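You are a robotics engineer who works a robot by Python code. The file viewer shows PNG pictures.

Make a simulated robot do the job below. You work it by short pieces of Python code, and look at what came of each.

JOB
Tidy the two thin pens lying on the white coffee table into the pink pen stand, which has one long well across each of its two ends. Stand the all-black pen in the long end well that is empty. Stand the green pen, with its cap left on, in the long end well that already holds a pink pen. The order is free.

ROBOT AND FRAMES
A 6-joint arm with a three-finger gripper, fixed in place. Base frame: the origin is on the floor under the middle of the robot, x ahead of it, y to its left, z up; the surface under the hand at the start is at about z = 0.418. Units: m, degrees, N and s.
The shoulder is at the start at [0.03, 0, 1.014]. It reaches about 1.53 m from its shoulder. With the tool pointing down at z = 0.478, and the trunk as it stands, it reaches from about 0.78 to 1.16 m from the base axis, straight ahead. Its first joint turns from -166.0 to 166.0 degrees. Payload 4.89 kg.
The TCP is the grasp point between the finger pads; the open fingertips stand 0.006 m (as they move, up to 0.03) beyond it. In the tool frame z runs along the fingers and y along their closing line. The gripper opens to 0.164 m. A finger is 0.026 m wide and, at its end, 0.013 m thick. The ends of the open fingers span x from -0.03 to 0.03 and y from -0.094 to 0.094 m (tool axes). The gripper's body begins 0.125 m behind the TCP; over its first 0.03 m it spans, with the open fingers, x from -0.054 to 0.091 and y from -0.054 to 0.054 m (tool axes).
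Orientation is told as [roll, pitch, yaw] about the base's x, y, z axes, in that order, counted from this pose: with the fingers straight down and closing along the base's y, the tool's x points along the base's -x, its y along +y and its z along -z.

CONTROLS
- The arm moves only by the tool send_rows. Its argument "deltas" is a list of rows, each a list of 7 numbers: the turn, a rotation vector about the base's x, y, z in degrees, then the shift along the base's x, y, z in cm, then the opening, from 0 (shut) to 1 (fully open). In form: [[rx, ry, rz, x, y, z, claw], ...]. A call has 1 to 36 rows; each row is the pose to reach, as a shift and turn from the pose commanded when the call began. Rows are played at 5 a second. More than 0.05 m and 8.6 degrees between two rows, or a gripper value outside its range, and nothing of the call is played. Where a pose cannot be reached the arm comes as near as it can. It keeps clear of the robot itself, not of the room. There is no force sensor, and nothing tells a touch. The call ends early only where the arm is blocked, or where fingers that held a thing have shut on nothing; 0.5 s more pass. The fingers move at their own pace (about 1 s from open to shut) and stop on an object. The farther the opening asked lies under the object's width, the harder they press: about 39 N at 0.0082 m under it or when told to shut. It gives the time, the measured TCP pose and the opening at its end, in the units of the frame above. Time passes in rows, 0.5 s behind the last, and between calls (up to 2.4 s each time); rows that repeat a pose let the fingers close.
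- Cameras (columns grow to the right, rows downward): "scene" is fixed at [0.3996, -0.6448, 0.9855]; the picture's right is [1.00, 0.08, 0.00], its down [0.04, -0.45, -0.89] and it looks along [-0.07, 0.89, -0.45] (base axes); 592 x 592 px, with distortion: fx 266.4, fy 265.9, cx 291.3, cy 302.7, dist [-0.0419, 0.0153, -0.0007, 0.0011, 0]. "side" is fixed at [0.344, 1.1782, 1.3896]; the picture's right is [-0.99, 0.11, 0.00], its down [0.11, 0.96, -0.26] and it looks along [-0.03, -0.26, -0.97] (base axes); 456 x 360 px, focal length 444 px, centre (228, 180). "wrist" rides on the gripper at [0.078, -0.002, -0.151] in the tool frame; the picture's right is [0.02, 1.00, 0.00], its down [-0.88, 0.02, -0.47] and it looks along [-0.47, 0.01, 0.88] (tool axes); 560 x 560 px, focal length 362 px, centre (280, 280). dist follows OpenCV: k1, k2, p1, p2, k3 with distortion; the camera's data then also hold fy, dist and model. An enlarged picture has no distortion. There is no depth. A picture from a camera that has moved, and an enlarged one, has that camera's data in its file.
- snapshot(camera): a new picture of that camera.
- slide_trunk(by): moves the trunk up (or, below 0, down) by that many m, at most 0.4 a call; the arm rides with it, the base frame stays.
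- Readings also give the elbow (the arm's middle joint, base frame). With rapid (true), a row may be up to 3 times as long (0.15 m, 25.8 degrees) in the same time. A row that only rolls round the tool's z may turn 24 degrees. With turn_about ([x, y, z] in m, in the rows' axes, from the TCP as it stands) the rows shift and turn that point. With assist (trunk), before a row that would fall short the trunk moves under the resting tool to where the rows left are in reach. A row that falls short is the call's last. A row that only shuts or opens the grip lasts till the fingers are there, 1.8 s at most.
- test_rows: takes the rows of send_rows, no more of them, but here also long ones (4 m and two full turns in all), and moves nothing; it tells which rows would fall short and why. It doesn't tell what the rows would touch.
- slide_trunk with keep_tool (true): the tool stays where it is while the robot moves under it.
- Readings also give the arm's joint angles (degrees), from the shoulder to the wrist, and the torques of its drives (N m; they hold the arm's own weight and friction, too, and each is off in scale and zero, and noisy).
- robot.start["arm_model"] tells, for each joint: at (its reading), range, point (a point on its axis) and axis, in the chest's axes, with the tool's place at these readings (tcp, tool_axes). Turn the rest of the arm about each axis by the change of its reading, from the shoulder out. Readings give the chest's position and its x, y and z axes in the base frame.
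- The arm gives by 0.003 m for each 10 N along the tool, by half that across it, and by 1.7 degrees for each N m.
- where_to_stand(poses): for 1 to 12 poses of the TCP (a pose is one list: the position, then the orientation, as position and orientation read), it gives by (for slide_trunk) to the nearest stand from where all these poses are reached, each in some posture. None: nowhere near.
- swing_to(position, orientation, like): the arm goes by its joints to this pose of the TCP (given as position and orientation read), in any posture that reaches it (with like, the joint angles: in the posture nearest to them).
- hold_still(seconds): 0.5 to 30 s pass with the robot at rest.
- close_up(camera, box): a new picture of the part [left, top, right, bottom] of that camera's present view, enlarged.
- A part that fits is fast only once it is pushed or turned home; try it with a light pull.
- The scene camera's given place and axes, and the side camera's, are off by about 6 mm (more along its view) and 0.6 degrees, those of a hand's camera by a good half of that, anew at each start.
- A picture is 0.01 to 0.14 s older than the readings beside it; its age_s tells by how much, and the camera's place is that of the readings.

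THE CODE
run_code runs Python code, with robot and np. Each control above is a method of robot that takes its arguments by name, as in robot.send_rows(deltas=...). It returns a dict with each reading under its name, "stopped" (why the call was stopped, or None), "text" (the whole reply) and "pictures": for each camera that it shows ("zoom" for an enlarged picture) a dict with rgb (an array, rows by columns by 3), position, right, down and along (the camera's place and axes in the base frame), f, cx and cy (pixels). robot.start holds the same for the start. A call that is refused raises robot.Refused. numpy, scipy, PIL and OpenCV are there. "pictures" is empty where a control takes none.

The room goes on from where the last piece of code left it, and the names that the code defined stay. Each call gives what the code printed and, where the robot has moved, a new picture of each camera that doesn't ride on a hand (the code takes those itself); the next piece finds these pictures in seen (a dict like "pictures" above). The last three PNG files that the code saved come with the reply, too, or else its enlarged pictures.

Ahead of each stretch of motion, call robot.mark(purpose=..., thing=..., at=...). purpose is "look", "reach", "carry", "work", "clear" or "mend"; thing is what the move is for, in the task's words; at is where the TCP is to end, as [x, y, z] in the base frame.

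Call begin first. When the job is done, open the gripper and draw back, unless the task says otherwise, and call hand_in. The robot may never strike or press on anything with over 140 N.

Request:
begin()

```text
The code runs in /workdir/runs/start0.
time: 0.0
position: [-0.0016, 0.8744, 0.7061]
orientation: [0.0, 0.0, 0.0]
gripper_width: 0.1636
joint angles: [-92.1, 46.0, 0.0, 140.5, 0.0, 90.0, 92.1]
joint torques: [0.0, -62.86, 1.46, -13.1, -0.32, -0.77, 0.45]
elbow: [0.0147, 0.4228, 1.4261]
trunk travel left (down, up): [-0.061, 0.329]
chest position: [0.0009, -0.0002, 1.0138]
chest axes: [[1.0, 0.0, 0.0], [0.0, 1.0, 0.0], [0.0, 0.0, 1.0]]
at 0 s; pictures: scene, side
```

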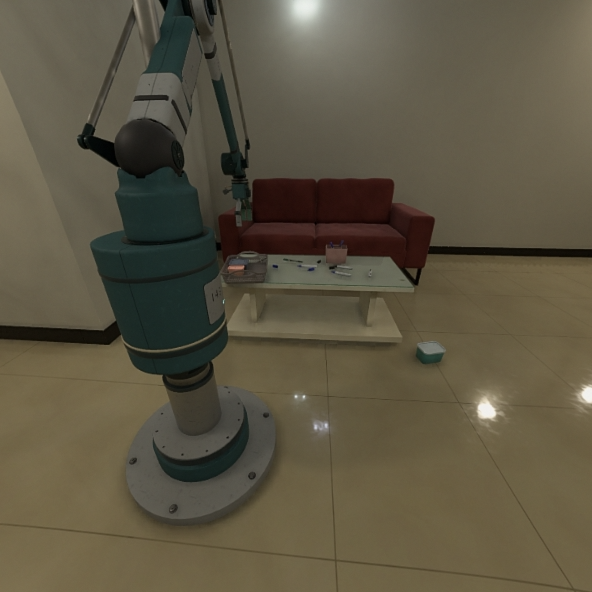

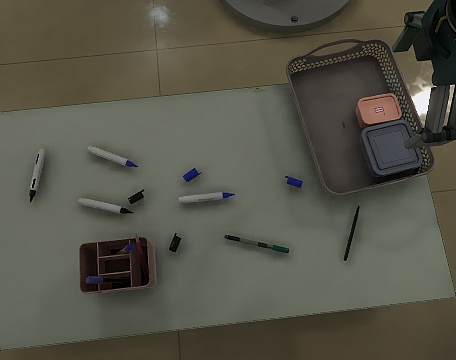

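```python
from PIL import Image
import json
print(robot.start.keys())
print(robot.start['arm_model'])
def save(p,n): Image.fromarray(np.asarray(p['rgb']).astype(np.uint8)).save(n)
Z={}
for n,cam,box in [('stand','side',[70,220,170,310]),('pens','side',[215,190,375,280]),('sc','scene',[270,230,360,290])]:
    r=robot.close_up(camera=cam,box=box)
    p=r['pictures']['zoom']; Z[n]=p
    print({k:v for k,v in p.items() if k!='rgb'},p['rgb'].shape)
    save(p,n+'.png')
```

```text
dict_keys(['stopped', 'text', 'time', 'position', 'orientation', 'gripper_width', 'joint angles', 'joint torques', 'elbow', 'trunk travel left (down, up)', 'chest position', 'chest axes', 'pictures', 'arm_model'])
{'at': [-92.09, 45.95, 0.0, 140.53, 0.0, 90.0, 92.1], 'range': [[-164.0, 164.0], [-52.0, 84.0], [0.0, 0.0], [28.0, 167.0], [-164.0, 164.0], [-115.0, 115.0], [-172.0, 172.0]], 'point': [[0.03, 0.0, -0.178], [0.03, 0.0, 0.0], [0.0253, 0.1277, 0.1236], [0.0144, 0.4258, 0.4121], [0.0017, 0.7734, -0.0103], [-0.0019, 0.8734, -0.0103], [-0.0019, 0.8734, -0.0753]], 'axis': [[0.0, 0.0, -1.0], [0.0, 0.0, 0.0], [0.0, 0.0, 0.0], [0.0, 0.0, 0.0], [-0.0365, 0.9993, 0.0], [-0.9993, -0.0365, -0.0001], [0.0001, 0.0, -1.0]], 'slides': [False, False, False, False, False, False, False], 'tcp': [-0.0019, 0.8734, -0.3073], 'tool_axes': [[-1.0, 0.0, -0.0001], [0.0, 1.0, 0.0], [0.0001, 0.0, -1.0]]}
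{'position': array([0.344 , 1.1782, 1.3896]), 'right': array([-0.9937,  0.1122,  0.    ]), 'down': array([ 0.1083,  0.9592, -0.2611]), 'along': array([-0.0293, -0.2594, -0.9653]), 'f': 1777.9, 'cx': 660.0, 'cy': -160.0, 'age_s': 0.095} (360, 456, 3)
{'position': array([0.344 , 1.1782, 1.3896]), 'right': array([-0.9937,  0.1122,  0.    ]), 'down': array([ 0.1083,  0.9592, -0.2611]), 'along': array([-0.0293, -0.2594, -0.9653]), 'f': 1266.7, 'cx': 37.0, 'cy': 23.2, 'age_s': 0.095} (360, 456, 3)
{'position': array([ 0.3996, -0.6448,  0.9855]), 'right': array([0.9969, 0.0785, 0.    ]), 'down': array([ 0.0357, -0.4533, -0.8907]), 'along': array([-0.0699,  0.8879, -0.4547]), 'f': 1743.6, 'cx': 140.2, 'cy': 576.9, 'age_s': 0.098} (592, 592, 3)
at 0 s; pictures: stand.png, pens.png, sc.png
```

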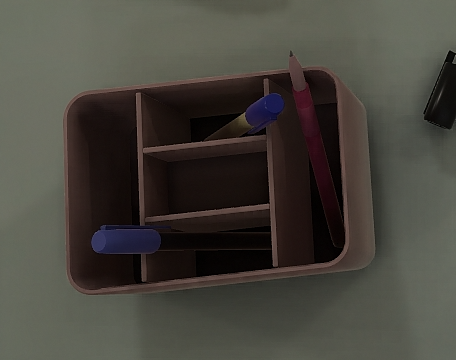

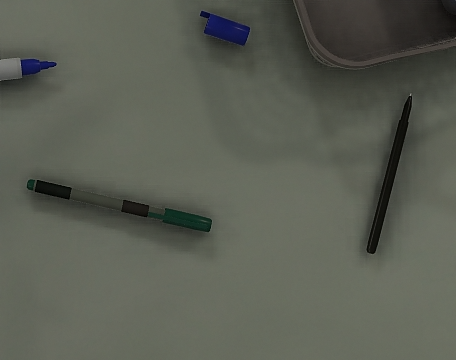

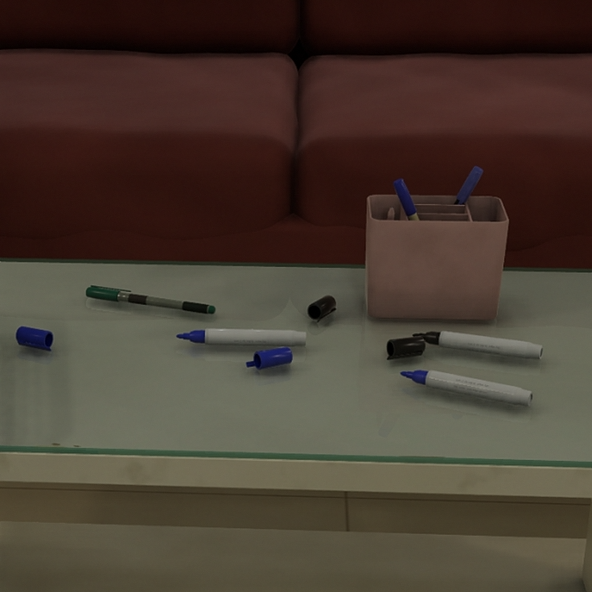

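```python
def up(p,n,s=2,g=0.7):
    a=np.asarray(p['rgb']).astype(float)/255
    a=(a**g*255).clip(0,255).astype(np.uint8)
    im=Image.fromarray(a); im=im.resize((int(im.width*s),int(im.height*s)),Image.LANCZOS); im.save(n)
def zoom(n,cam,box,s=2,g=0.7):
    p=robot.close_up(camera=cam,box=box)['pictures']['zoom']; Z[n]=p
    up(p,n+'.png',s,g); return p
def snap(n,cam='wrist',s=2,g=0.7):
    p=robot.snapshot(camera=cam)['pictures'][cam]; Z[n]=p
    up(p,n+'.png',s,g); return p
def ray(p,u,v):
    d=np.array(p['along'])+np.array(p['right'])*(u-p['cx'])/p['f']+np.array(p['down'])*(v-p['cy'])/p['f']
    return np.array(p['position']),d/np.linalg.norm(d)
def onz(p,u,v,z):
    o,d=ray(p,u,v); return o+d*(z-o[2])/d[2]
def proj(p,X):
    d=np.array(X)-p['position']; w=d@p['along']
    return np.array([p['cx']+p['f']*(d@p['right'])/w,p['cy']+p['f']*(d@p['down'])/w])
def tri(*obs):
    A=np.zeros((3,3));b=np.zeros(3);R=[]
    for p,u,v in obs:
        o,d=ray(p,u,v);M=np.eye(3)-np.outer(d,d);A+=M;b+=M@o;R.append((M,o))
    X=np.linalg.solve(A,b)
    return X,[round(float(np.linalg.norm(M@(X-o))),4) for M,o in R]
np.set_printoptions(precision=4,suppress=True)
zoom('sc2','scene',[316,232,358,274])
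zoom('sc3','scene',[225,225,325,295])
p=snap('w0')
print({k:v for k,v in p.items() if k!='rgb'})
S,P,C=Z['stand'],Z['pens'],Z['sc']
print('green cap',tri((P,211,225),(C,87,292)))
print('green end',tri((P,27,184),(C,215,310)))
print('blue1',tri((S,95,241),(C,478,169)))
print('blue2',tri((S,274,102),(C,398,181)))
for z in (0.423,):
    print(onz(P,211,225,z),onz(P,27,184,z),onz(P,411,94,z),onz(P,371,253,z))
```

```text
{'position': array([-0.0795,  0.8725,  0.8562]), 'right': array([-0.0211,  0.9998, -0.0007]), 'down': array([0.8803, 0.0189, 0.4742]), 'along': array([ 0.474 ,  0.0093, -0.8805]), 'f': 361.6, 'cx': 280.0, 'cy': 280.0, 'age_s': 0.035}
green cap (array([0.2048, 1.0912, 0.4266]), [0.0028, 0.0028])
green end (array([0.3394, 1.0446, 0.4257]), [0.0029, 0.0029])
blue1 (array([0.5985, 1.114 , 0.5558]), [0.0014, 0.0014])
blue2 (array([0.5149, 1.0598, 0.5557]), [0.0027, 0.0027])
[0.2014 1.0907 0.423 ] [0.3365 1.0441 0.423 ] [0.0317 1.0079 0.423 ] [0.0847 1.1249 0.423 ]
at 0 s; pictures: sc2.png, sc3.png, w0.png
```

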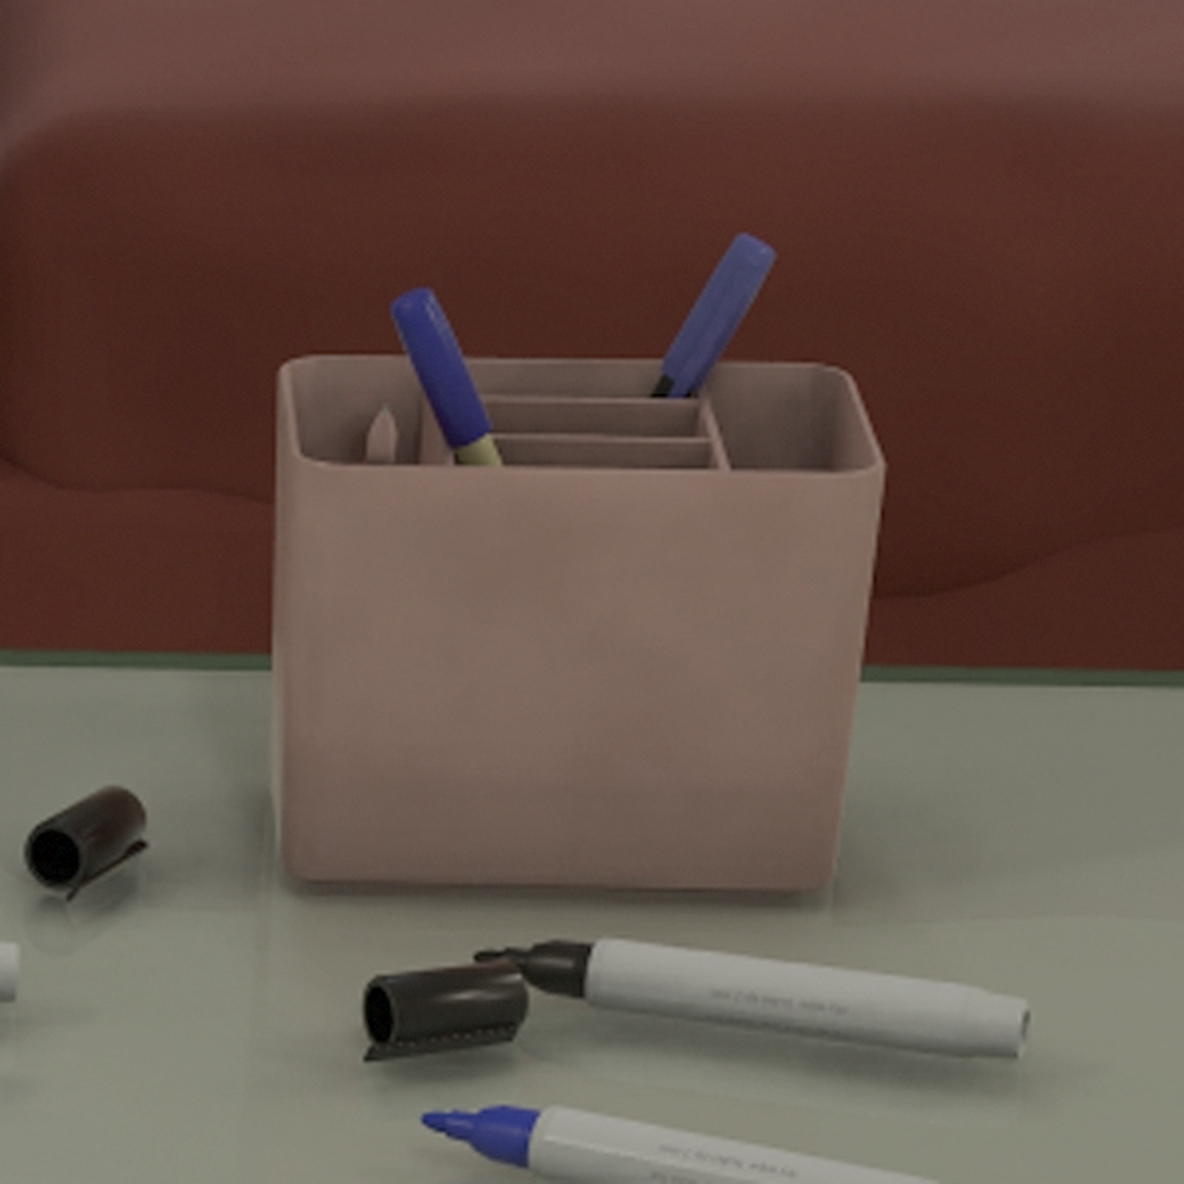

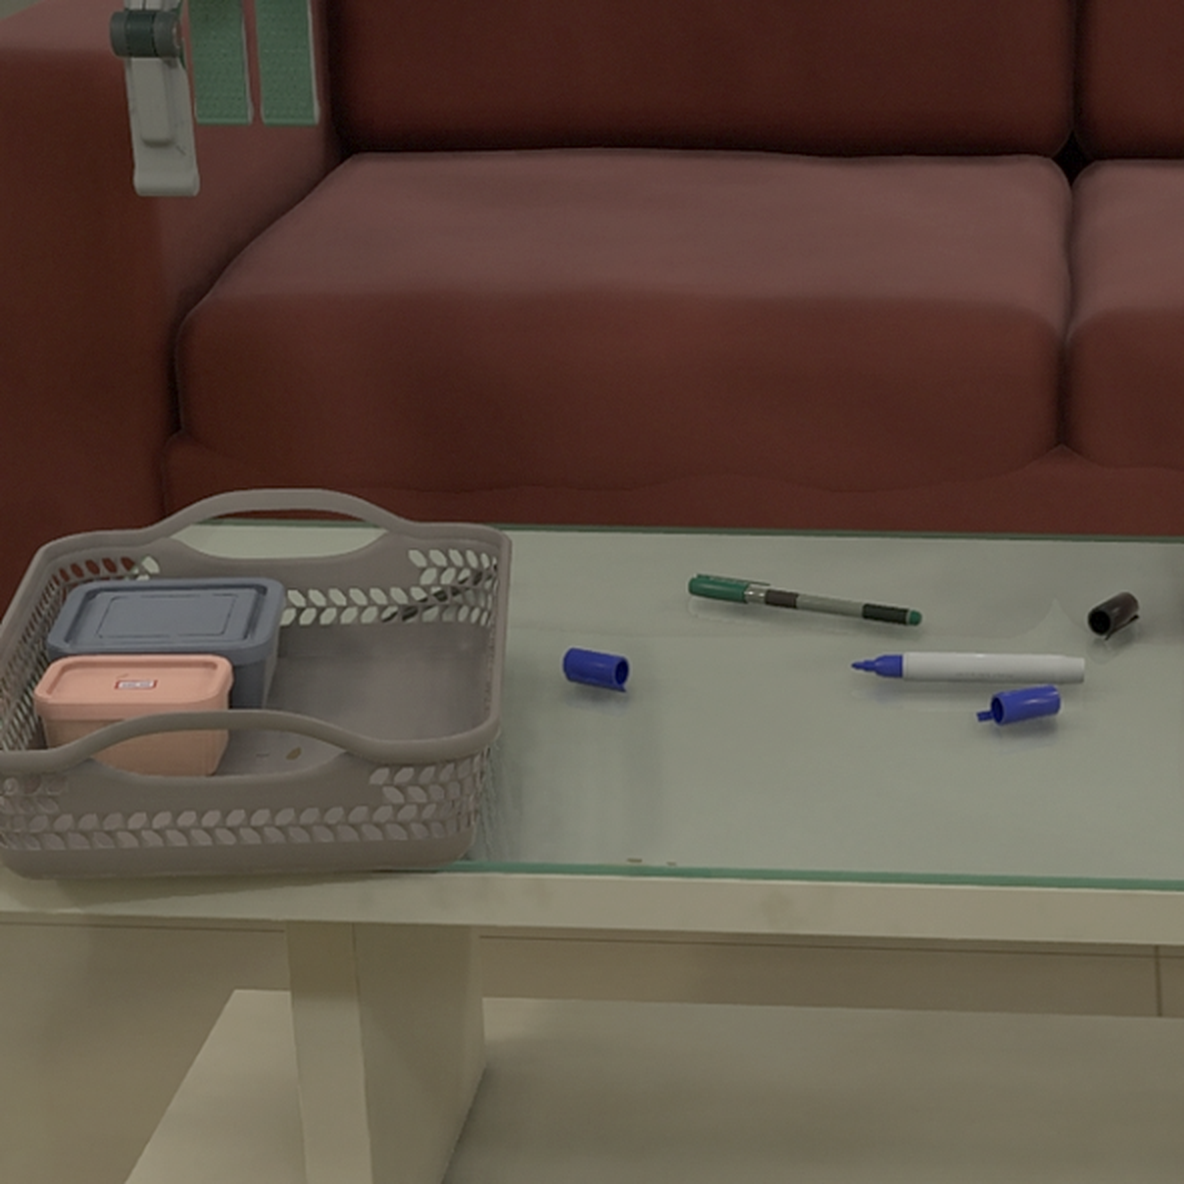

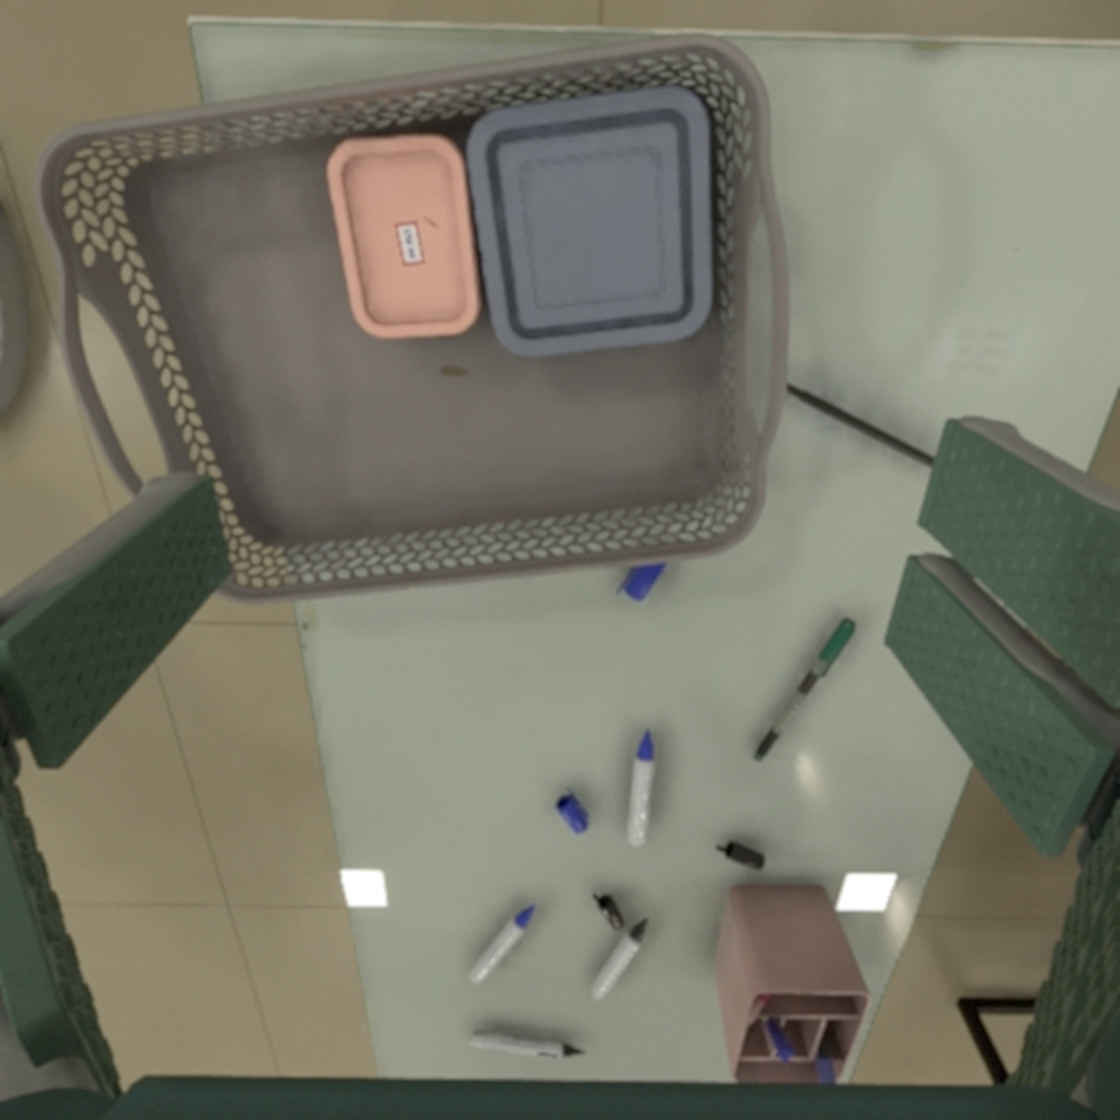

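```python
zoom('s_st','side',[76,228,160,298],s=2.5,g=0.55)
zoom('w0_st','wrist',[345,430,455,540],s=2,g=0.7)
zoom('w0_gr','wrist',[295,270,445,420],s=2,g=0.7)
```

```text
at 0 s; pictures: s_st.png, w0_st.png, w0_gr.png
```

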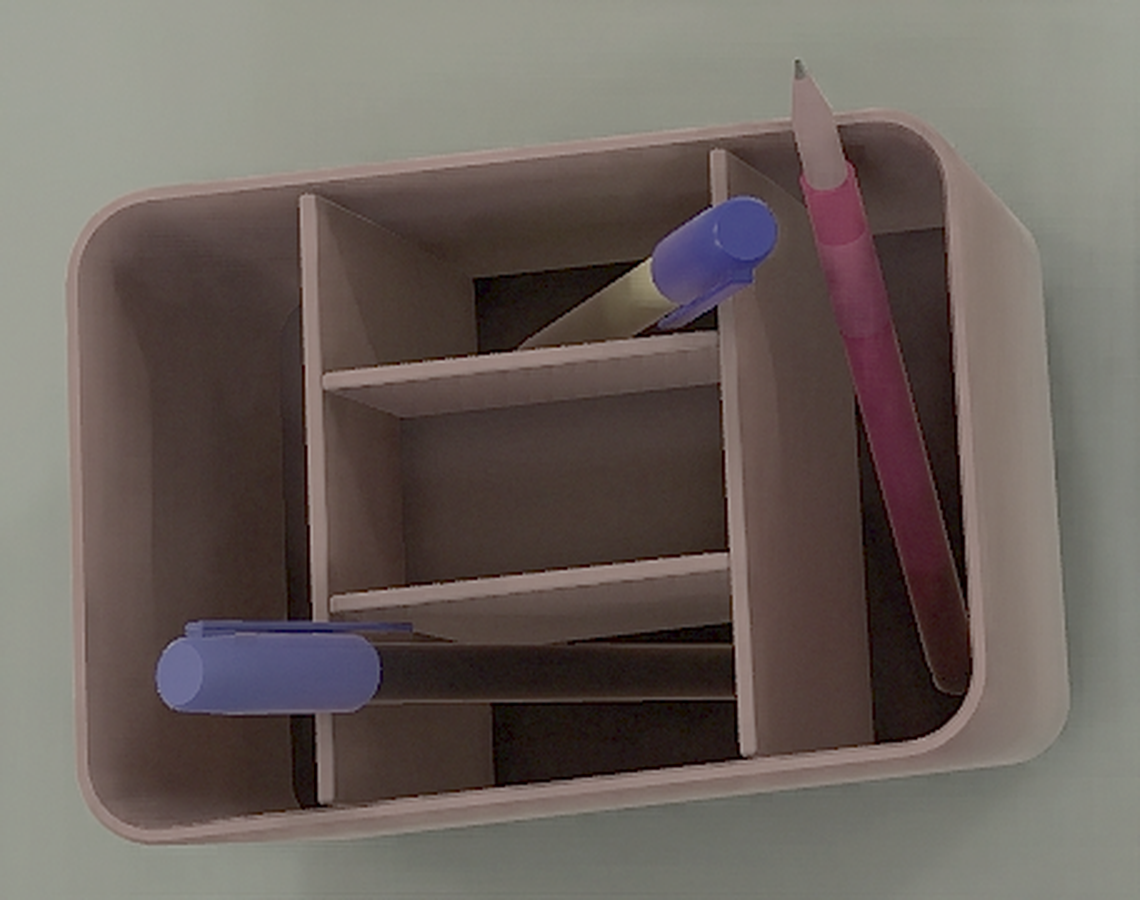

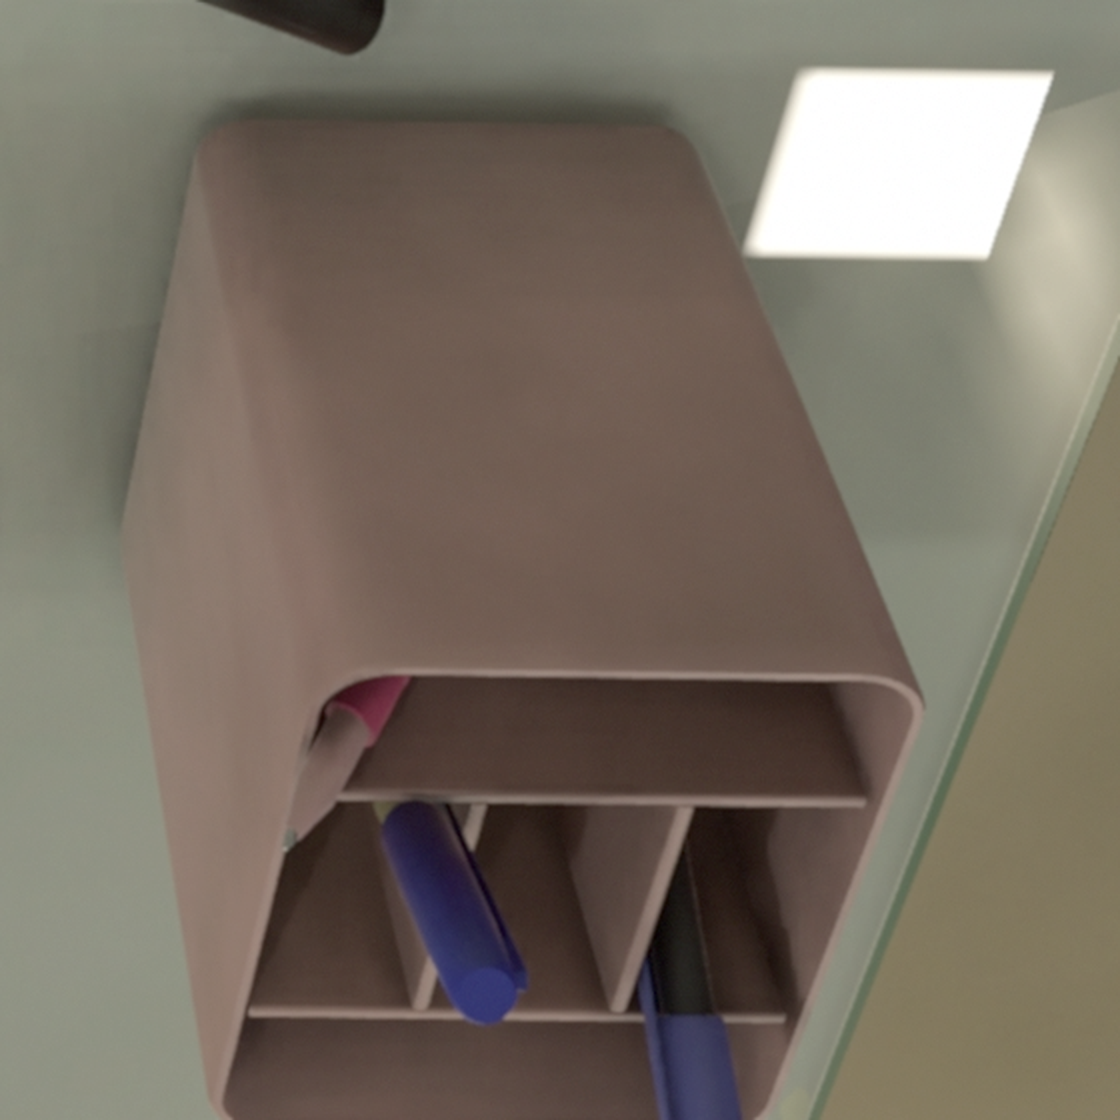

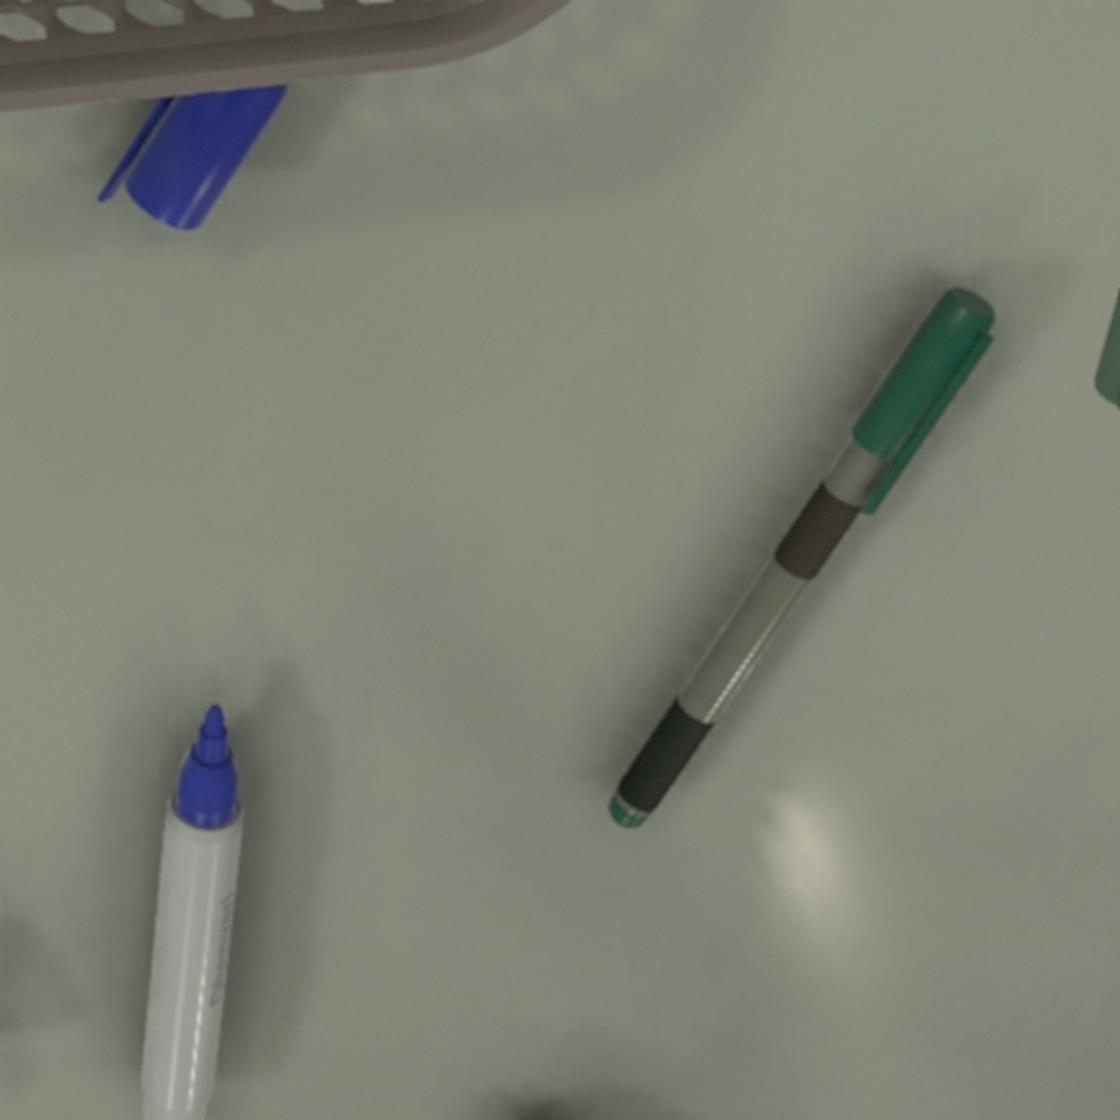

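```python
zoom('s_bk','side',[314,203,390,263],s=2.5,g=0.55)
zoom('s_gr','side',[219,214,295,274],s=2.5,g=0.55)
zoom('c_hand','scene',[205,150,285,230],s=2,g=0.6)
```

```text
at 0 s; pictures: s_bk.png, s_gr.png, c_hand.png
```

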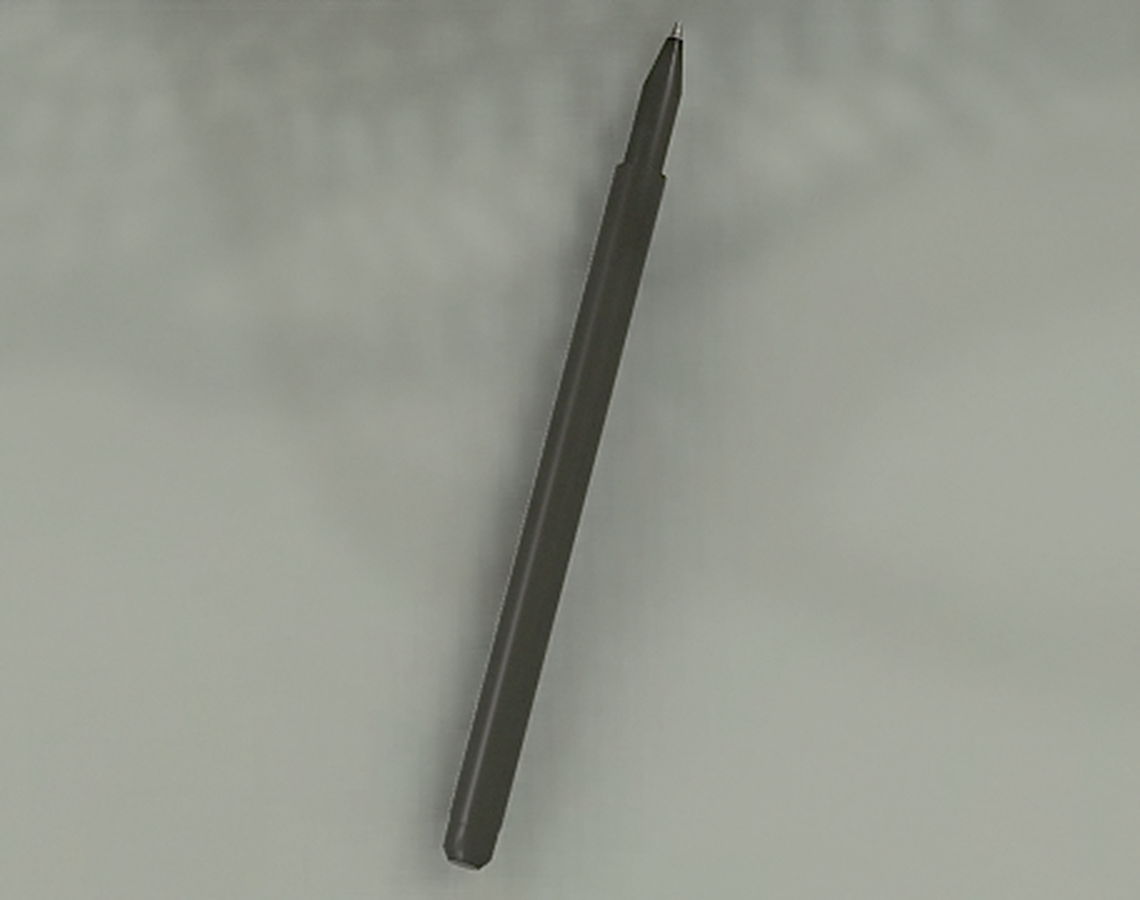

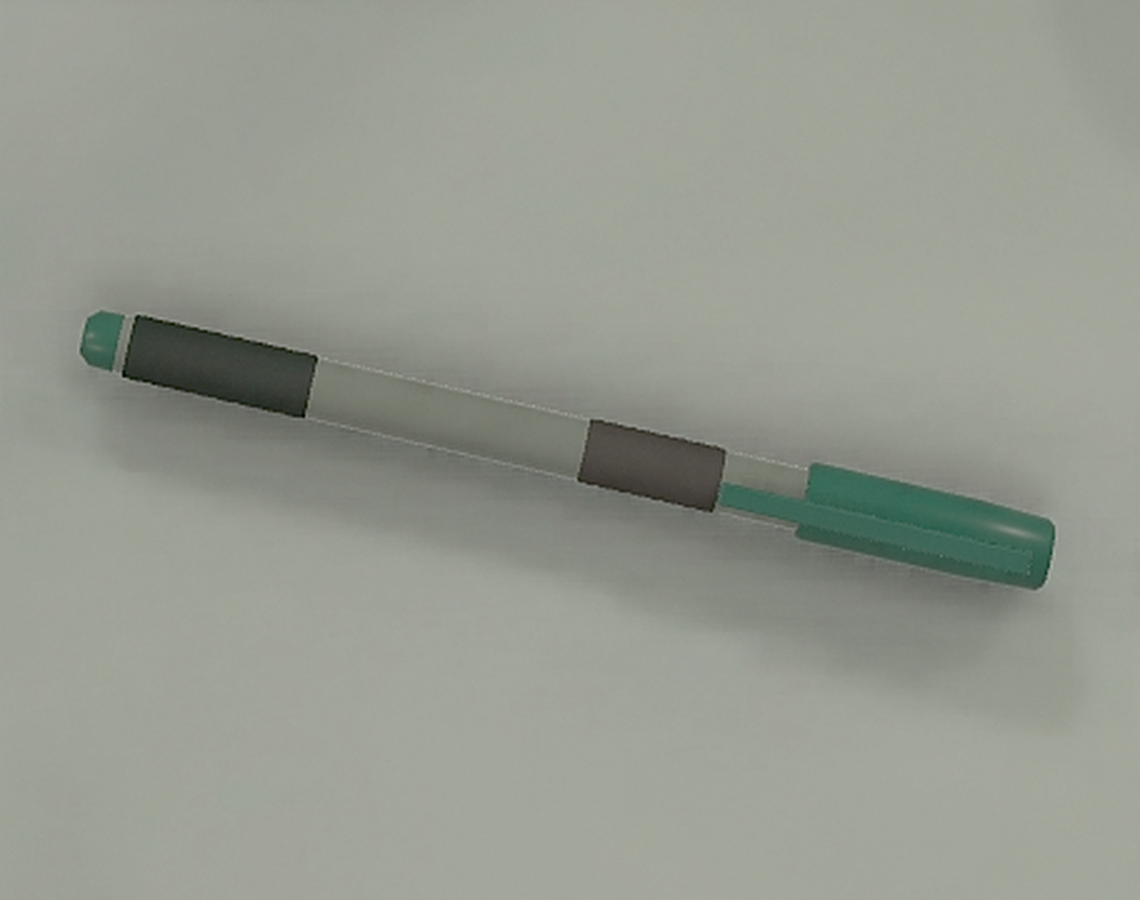

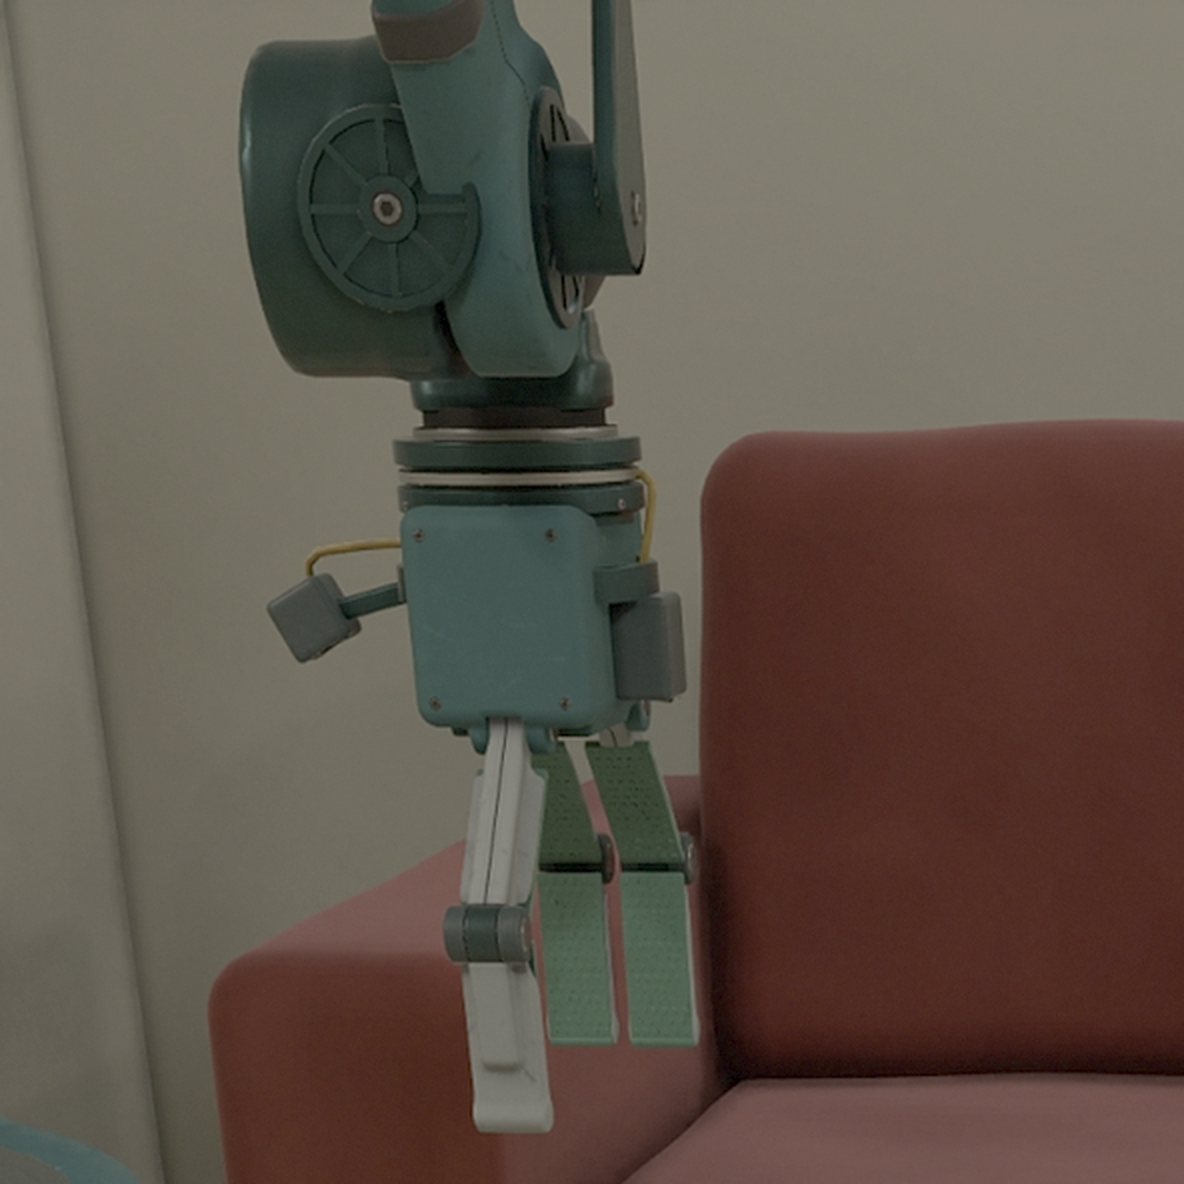

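```python
from scipy.spatial.transform import Rotation as Rot, Slerp
from scipy.optimize import least_squares
R0=np.diag([-1.,1,-1])
def Rof(o): return Rot.from_euler('xyz',o,degrees=True).as_matrix()@R0
def oof(R): return Rot.from_matrix(R@R0.T).as_euler('xyz',degrees=True)
SC={'s_gr':2.5,'s_bk':2.5,'s_st':2.5,'pens':1,'stand':1,'sc':1}
def camof(n): return 'wrist' if n[0]=='w' else ('scene' if n.startswith('sc') or n.startswith('c_') else 'side')
OBS={
'gcap':[('s_gr',1047,555),('w0_gr',970,305),('sc3',689,586)],
'gend':[('s_gr',82,336),('w0_gr',623,818),('sc3',921,618)],
'mtip':[('pens',57,64.5),('w0_gr',215,707),('sc3',851,665)],
'b2':[('s_st',745,229),('w0_st',487,995),('sc2',412,297)],
'b1':[('s_st',180,674),('sc2',758,245)],
'ptip':[('s_st',798,61),('w0_st',286,850),('sc2',386,405)],
'Af':[('s_st',748,753),('w0_st',864,801)],
'Bf':[('s_st',325,802),('w0_st',785,1018)],
'Bn':[('s_st',307,196),('w0_st',250,1011)],
'c1':[('s_st',324,381),('w0_st',421,1005),('sc2',710,440)],
'c2':[('s_st',332,604),('w0_st',620,1008),('sc2',698,402)],
}
KNOWN=[(np.array([-0.0316,0.8744+0.0818,0.7001]),('c_hand',549,1043),0.0015),(np.array([0.0284,0.8744+0.0818,0.7001]),('c_hand',697,1045),0.0015)]
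ZPR={'gcap':(0.4235,0.003)}
CI={'side':0,'scene':1,'wrist':2}
def corr(n,c):
    p=dict(Z[n]); k=CI[camof(n)]; t=c[6*k:6*k+3]; r=c[6*k+3:6*k+6]
    M=np.array([p['right'],p['down'],p['along']]).T
    p['position']=p['position']+M@t
    M2=M@Rot.from_rotvec(r).as_matrix()
    p['right'],p['down'],p['along']=M2.T
    return p
def BA(verbose=True):
    global CAL,PT
    names=list(OBS)
    X0=[tri(*[(Z[n],u/SC.get(n,2),v/SC.get(n,2)) for n,u,v in OBS[k]])[0] for k in names]
    def res(x,lab=None):
        c=x[:18];X=x[18:].reshape(-1,3);r=[];cache={}
        def g(n):
            if n not in cache: cache[n]=corr(n,c)
            return cache[n]
        def e(P,o,sig):
            n,u,v=o;p=g(n);s=SC.get(n,2);d=(P-p['position'])@p['along']
            return (proj(p,P)-np.array([u,v])/s)*d/p['f']/sig
        for k,P in zip(names,X):
            for o in OBS[k]:
                sig={'scene':0.0008,'side':0.0004,'wrist':0.0004}[camof(o[0])]
                ee=e(P,o,sig); r+=list(ee)
                if lab is not None and np.abs(ee).max()>2: print('  big',k,o,ee*sig)
            if k in ZPR: r.append((P[2]-ZPR[k][0])/ZPR[k][1])
        for P,o,s in KNOWN: r+=list(e(P,o,s))
        for k,f in enumerate([1,1,0.55]):
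            r+=list(c[6*k:6*k+3]/(np.array([.004,.004,.007])*f))+list(c[6*k+3:6*k+6]/(np.radians(.4)*f))
        return np.array(r)
    s=least_squares(res,np.r_[np.zeros(18),np.ravel(X0)],x_scale=0.001,loss='soft_l1',f_scale=2)
    res(s.x,1)
    CAL=s.x[:18];PT=dict(zip(names,s.x[18:].reshape(-1,3)))
    sd=np.sqrt(np.diag(np.linalg.inv(s.jac.T@s.jac)))[18:].reshape(-1,3)
    if verbose:
        print('cost',s.cost)
        for k in range(3): print(CAL[6*k:6*k+3],np.degrees(CAL[6*k+3:6*k+6]))
        for k,d in zip(names,sd): print(k,PT[k],d)
BA()
def at(n,u,v,z): s=SC.get(n,2); return onz(corr(n,CAL),u/s,v/s,z)
def tr(*obs): return tri(*[(corr(n,CAL),u/SC.get(n,2),v/SC.get(n,2)) for n,u,v in obs])
print('black',at('s_bk',680,21,.422),at('s_bk',465,865,.422))
for z in (.525,.53,.535):
    print(z,'near rim side',at('s_st',500,153,z),'scene',at('sc2',580,469,z),'far',at('s_st',530,793,z),at('sc2',560,358,z))
print('bottom',at('sc2',560,885,.418),at('w0_st',450,120,.418),at('s_st',1055,480,.418))
```

```text
cost 5.200621016690063
[ 0.0009 -0.0002  0.0035] [ 0.2627  0.0452 -0.289 ]
[-0.0016  0.001  -0.0003] [-0.1364 -0.2396  0.0774]
[-0.0001 -0.0005 -0.0006] [-0.0691  0.0354  0.0026]
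gcap [0.1993 1.0853 0.4229] [0.0018 0.0029 0.0018]
gend [0.3336 1.0392 0.4213] [0.002 0.003 0.002]
mtip [0.3007 0.9488 0.4249] [0.0019 0.0028 0.0019]
b2 [0.5095 1.0566 0.5513] [0.0022 0.003  0.0022]
b1 [0.5928 1.1111 0.551 ] [0.0025 0.0033 0.0026]
ptip [0.5038 1.0297 0.5338] [0.0022 0.003  0.0022]
Af [0.5201 1.1287 0.5162] [0.0023 0.0032 0.0023]
Bf [0.5825 1.129  0.5164] [0.0025 0.0033 0.0025]
Bn [0.5824 1.0392 0.5164] [0.0025 0.0032 0.0024]
c1 [0.5806 1.0675 0.5162] [0.0025 0.0032 0.0024]
c2 [0.5805 1.1007 0.5163] [0.0025 0.0033 0.0024]
black [0.0288 1.0004 0.422 ] [0.0822 1.1186 0.422 ]
0.525 near rim side [0.5509 1.0373 0.525 ] scene [0.5463 1.0101 0.525 ] far [0.5502 1.1316 0.525 ] [0.5482 1.1053 0.525 ]
0.53 near rim side [0.5497 1.0381 0.53  ] scene [0.5447 0.9921 0.53  ] far [0.549  1.1319 0.53  ] [0.5466 1.0863 0.53  ]
0.535 near rim side [0.5485 1.0389 0.535 ] scene [0.5431 0.9741 0.535 ] far [0.5478 1.1321 0.535 ] [0.545  1.0672 0.535 ]
bottom [0.5516 1.0393 0.418 ] [0.4863 1.0829 0.418 ] [0.4868 1.0845 0.418 ]
at 0 s; pictures: none, as the robot has not moved
```

```python
CMD={'p':np.array(robot.start['position'],float),'R':Rof([0,0,0]),'g':1.0}
def unit(v): v=np.array(v,float); return v/np.linalg.norm(v)
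def ss(t,a=0,b=1):
    t=np.clip((t-a)/(b-a),0,1); return t*t*(3-2*t)
def mkrows(poses):
    return [list(np.degrees(Rot.from_matrix(R@CMD['R'].T).as_rotvec()))+list((np.array(p)-CMD['p'])*100)+[float(g)] for p,R,g in poses]
def steps(poses):
    pp,RR=CMD['p'],CMD['R'];a=b=0
    for p,R,g in poses:
        a=max(a,np.linalg.norm(p-pp));b=max(b,np.degrees(Rot.from_matrix(R@RR.T).magnitude()));pp,RR=p,R
    return a,b
def go(poses,**k):
    global LAST
    r=robot.send_rows(deltas=[[float(x) for x in w] for w in mkrows(poses)],**k); LAST=r
    print(r['text'])
    if r['stopped']: CMD.update(p=np.array(r['position']),R=Rof(r['orientation']),g=poses[-1][2])
    else: CMD.update(p=np.array(poses[-1][0]),R=poses[-1][1],g=poses[-1][2])
    return r
def ik(p,R,zs=0.959):
    w=np.array(p)-R[:,2]*0.297; a=np.arctan2(w[1],w[0]-0.03); r=np.hypot(w[1],w[0]-0.03)-0.1; dz=w[2]-zs
    L1,L2=0.5928,0.5472;d=np.hypot(r,dz);ph=np.arctan2(r,dz)
    j2=ph-np.arccos((L1*L1+d*d-L2*L2)/(2*L1*d)); j4=ph+np.arccos((L2*L2+d*d-L1*L1)/(2*L2*d))
    Q=Rot.from_euler('z',-a).as_matrix()@R; z=Q[:,2]
    j6=np.arccos(z[0]); j5=np.arctan2(z[1],-z[2])
    B=Rot.from_euler('x',j5).as_matrix()@Rot.from_euler('y',j6-np.pi/2).as_matrix()@R0
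    M=B.T@Q; j7=np.arctan2(M[1,0],M[0,0])
    return np.degrees([-a,j2,j4,j5,j6,j7]).round(1),w.round(3)
print(ik(CMD['p'],CMD['R'],1.014))
def Rins(az,lx,ly,sgn):
    u=unit([np.tan(np.radians(lx)),np.tan(np.radians(ly)),1]); h=np.array([np.cos(np.radians(az)),np.sin(np.radians(az)),0])
    z=unit(h-u*(h@u)); x=sgn*u; return np.array([x,np.cross(z,x),z]).T
Rb=Rins(46,6,-4,-1); pb=np.array([0.604,1.066,0.557])-Rb[:,2]*0.026
Rg=Rins(35,2,10,1); pg=np.array([0.4994,1.112,0.556])-Rg[:,2]*0.026
print(ik(pb,Rb),ik(pg,Rg))
print(robot.where_to_stand(poses=[[0.076,1.104,0.448,0,0,65.7],[0.214,1.08,0.448,0,0,-19],list(map(float,np.r_[pb,oof(Rb)])),list(map(float,np.r_[pg,oof(Rg)]))])['text'])
print('pink bottom',at('s_st',952,680,.425),'rim -x',at('s_st',956,450,.518),at('s_st',968,450,.518),'rim +x',at('s_st',84,520,.518),at('s_st',72,520,.518))
print('floor div',at('s_st',868,620,.421))
```

```text
(array([-92.1,  46.1, 140.5,   0. ,  90. ,  92.1]), array([-0.002,  0.874,  1.003]))
(array([-67.2,  79.7, 156.2, -86.4,  21.1,  93.8]), array([0.38 , 0.833, 0.564])) (array([ -77.7,   79.1,  150.1,  -79.5,   44. , -104.7]), array([0.234, 0.932, 0.597]))
by: None
pink bottom [0.5047 1.1157 0.425 ] rim -x [0.4864 1.0881 0.518 ] [0.4846 1.0883 0.518 ] rim +x [0.6165 1.0844 0.518 ] [0.6182 1.0842 0.518 ]
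floor div [0.5186 1.1043 0.421 ]
at 0 s; pictures: scene, side
```

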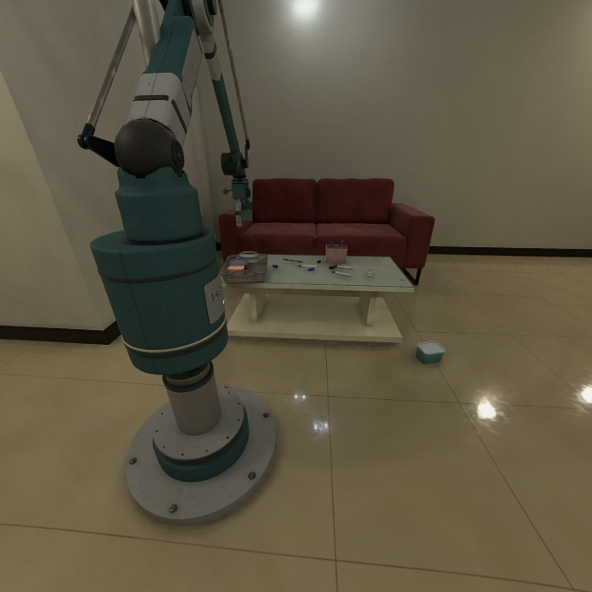

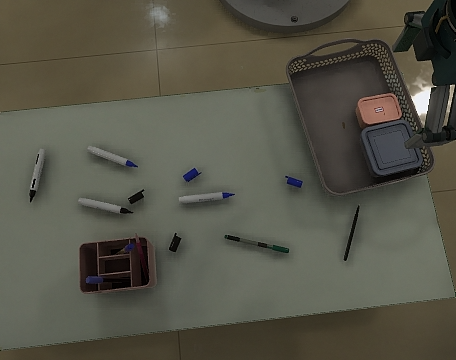

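```python
def wts(*PR):
    return robot.where_to_stand(poses=[list(map(float,np.r_[p,oof(R)])) for p,R in PR])['text']
print(wts(([0.076,1.104,0.448],Rof([0,0,65.7]))),wts(([0.214,1.08,0.448],Rof([0,0,-19]))),wts((pb,Rb)),wts((pg,Rg)))
print(oof(Rb),oof(Rg))
def test(poses): return robot.test_rows(deltas=[[float(x) for x in w] for w in mkrows(poses)])['text']
for p,R in ((pb,Rb),(pg,Rg)):
    for dz in (0.01,0.02,0.03,0.05,0.08,0.12): print(dz,wts((p+[0,0,dz],R)),ik(p+[0,0,dz],R,0.953))
    print(test([(p+[0,0,dz],R,0.2) for dz in (0.15,0.1,0.08,0.06,0.04,0.02,0)]))
```

```text
by: 0.0 by: 0.0 by: None by: None
[ 79.716  -82.805  -33.6362] [  44.253    79.8098 -101.2022]
0.01 by: 0.0 (array([-67.2,  78.2, 155.9, -86.4,  21.1,  93.8]), array([0.38 , 0.833, 0.574]))
0.02 by: 0.0 (array([-67.2,  77.3, 155.7, -86.4,  21.1,  93.8]), array([0.38 , 0.833, 0.584]))
0.03 by: 0.0 (array([-67.2,  76.4, 155.4, -86.4,  21.1,  93.8]), array([0.38 , 0.833, 0.594]))
0.05 by: 0.0 (array([-67.2,  74.7, 154.9, -86.4,  21.1,  93.8]), array([0.38 , 0.833, 0.614]))
0.08 by: 0.0 (array([-67.2,  72. , 154. , -86.4,  21.1,  93.8]), array([0.38 , 0.833, 0.644]))
0.12 by: 0.0 (array([-67.2,  68.5, 152.6, -86.4,  21.1,  93.8]), array([0.38 , 0.833, 0.684]))
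would fall short: row 7 (row 7: joint 2 at its end (1 is at the shoulder); short by 0.009 m and 0.0 degrees; the last pose is in reach with the trunk moved by -0.05 m; with assist the robot looks for a place from which the rows are in reach)
0.01 by: 0.0 (array([ -77.7,   77.7,  149.8,  -79.5,   44. , -104.7]), array([0.234, 0.932, 0.607]))
0.02 by: 0.0 (array([ -77.7,   76.8,  149.5,  -79.5,   44. , -104.7]), array([0.234, 0.932, 0.617]))
0.03 by: 0.0 (array([ -77.7,   75.9,  149.3,  -79.5,   44. , -104.7]), array([0.234, 0.932, 0.627]))
0.05 by: 0.0 (array([ -77.7,   74.2,  148.7,  -79.5,   44. , -104.7]), array([0.234, 0.932, 0.647]))
0.08 by: 0.0 (array([ -77.7,   71.6,  147.8,  -79.5,   44. , -104.7]), array([0.234, 0.932, 0.677]))
0.12 by: 0.0 (array([ -77.7,   68.3,  146.3,  -79.5,   44. , -104.7]), array([0.234, 0.932, 0.717]))
would fall short: row 1, 2, 3, 4, 5, 6, 7 (row 1: joint 6 at its end (1 is at the shoulder); short by 0.175 m and 50.0 degrees; another posture of the arm reaches the last pose; with assist the robot looks for a place from which the rows are in reach)
at 0 s; pictures: scene, side
```

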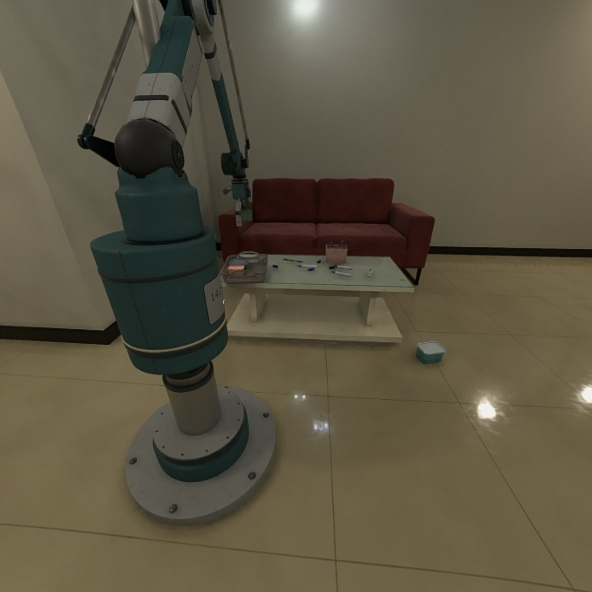

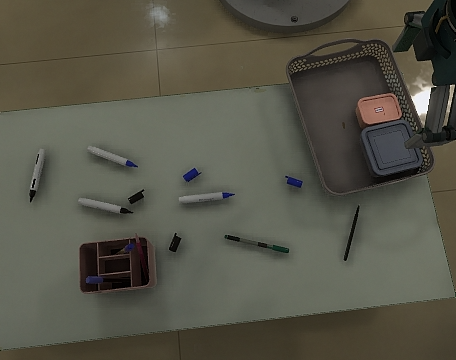

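```python
def Rz(a): return Rot.from_euler('z',a,degrees=True).as_matrix()
def blend(Ra,Rb_,dpsi,sy,st):
    v=Rot.from_matrix(Rz(-dpsi)@Rb_@Ra.T).as_rotvec()
    return Rz(dpsi*sy)@Rot.from_rotvec(v*st).as_matrix()@Ra
Rgg=Rof([0,0,-19]);p0=np.array([0.214,1.08,0.50]);p1=pg+[0,0,0.11]
path=[(p0,Rgg,.2)]+[(p0+(p1-p0)*t,blend(Rgg,Rg,-126,ss(t,0,.85),ss(t,0.1,1)),.2) for t in np.linspace(0,1,16)[1:]]
print(test(path))
for p,R,g in path[::3]: print(ik(p,R))
btip=np.array([0.0288,1.0004,.422]);bend=np.array([0.0822,1.1186,.422]);bd=unit(bend-btip)
yawb=np.degrees(np.arctan2(bd[1],bd[0]));gb=bend-0.016*bd
print(yawb,gb)
tgt=np.array([gb[0],gb[1],0.555]);p0=CMD['p'].copy();N=13
path=[]
for t in np.linspace(0,1,N+1)[1:]:
    p=p0+(tgt-p0)*np.array([ss(t,0,.92),ss(t,0,.92),ss(t,0.15,1)])
    path.append((p,Rof([0,0,yawb*ss(t)]),1+(0.2-1)*ss(t,0,.8)))
print(steps(path),test(path))
robot.mark(purpose='reach',thing='all-black pen',at=[float(gb[0]),float(gb[1]),0.449])
go(path)
snap('w1')
zoom('c_h1','scene',[235,215,295,275],s=2,g=0.6)
```

```text
would fall short: row 9, 10, 11, 12, 13, 14, 15, 16 (row 9: joint 6 at its end (1 is at the shoulder); short by 0.003 m and 4.0 degrees; another posture of the arm reaches the last pose; with assist the robot looks for a place from which the rows are in reach)
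(array([-80.3,  72.7, 128.2,   0. ,  90. ,  99.3]), array([0.214, 1.08 , 0.797]))
(array([-77. ,  70.9, 126.1,   2.5,  88.7, 113.4]), array([0.278, 1.074, 0.83 ]))
(array([-72.5,  63.7, 133.6,  10.3,  71.1, 145.9]), array([0.339, 0.98 , 0.844]))
(array([ -75.8,   60.7,  145.2,  -18.1,   44.5, -161. ]), array([0.258, 0.901, 0.799]))
(array([ -80.1,   67.6,  147. ,  -65.8,   47.9, -113.4]), array([0.193, 0.933, 0.726]))
(array([ -77.7,   69.6,  146.9,  -79.5,   44. , -104.7]), array([0.234, 0.932, 0.707]))
65.68765857043488 [0.0756 1.104  0.422 ]
(np.float64(0.03602286191953849), np.float64(7.564395820810214)) every row is in reach
time: 3.0
position: [0.0764, 1.1033, 0.5559]
orientation: [0.0, 0.0, 65.8]
gripper_width: 0.0332
joint angles: [-87.7, 73.4, 0.0, 127.2, -0.1, 89.9, 22.0]
joint torques: [-2.16, -80.95, -0.32, -17.66, 0.07, -0.55, 0.35]
elbow: [0.0506, 0.5674, 1.1813]
joints allow a turn about the tool's z of: [150.0, -190.0]
trunk travel left (down, up): [-0.061, 0.329]
chest position: [0.001, -0.0001, 1.0139]
chest axes: [[1.0, -0.0001, 0.0], [0.0001, 1.0, 0.0], [0.0, 0.0, 1.0]]
at 3 s; pictures: scene, side, w1.png, c_h1.png
```

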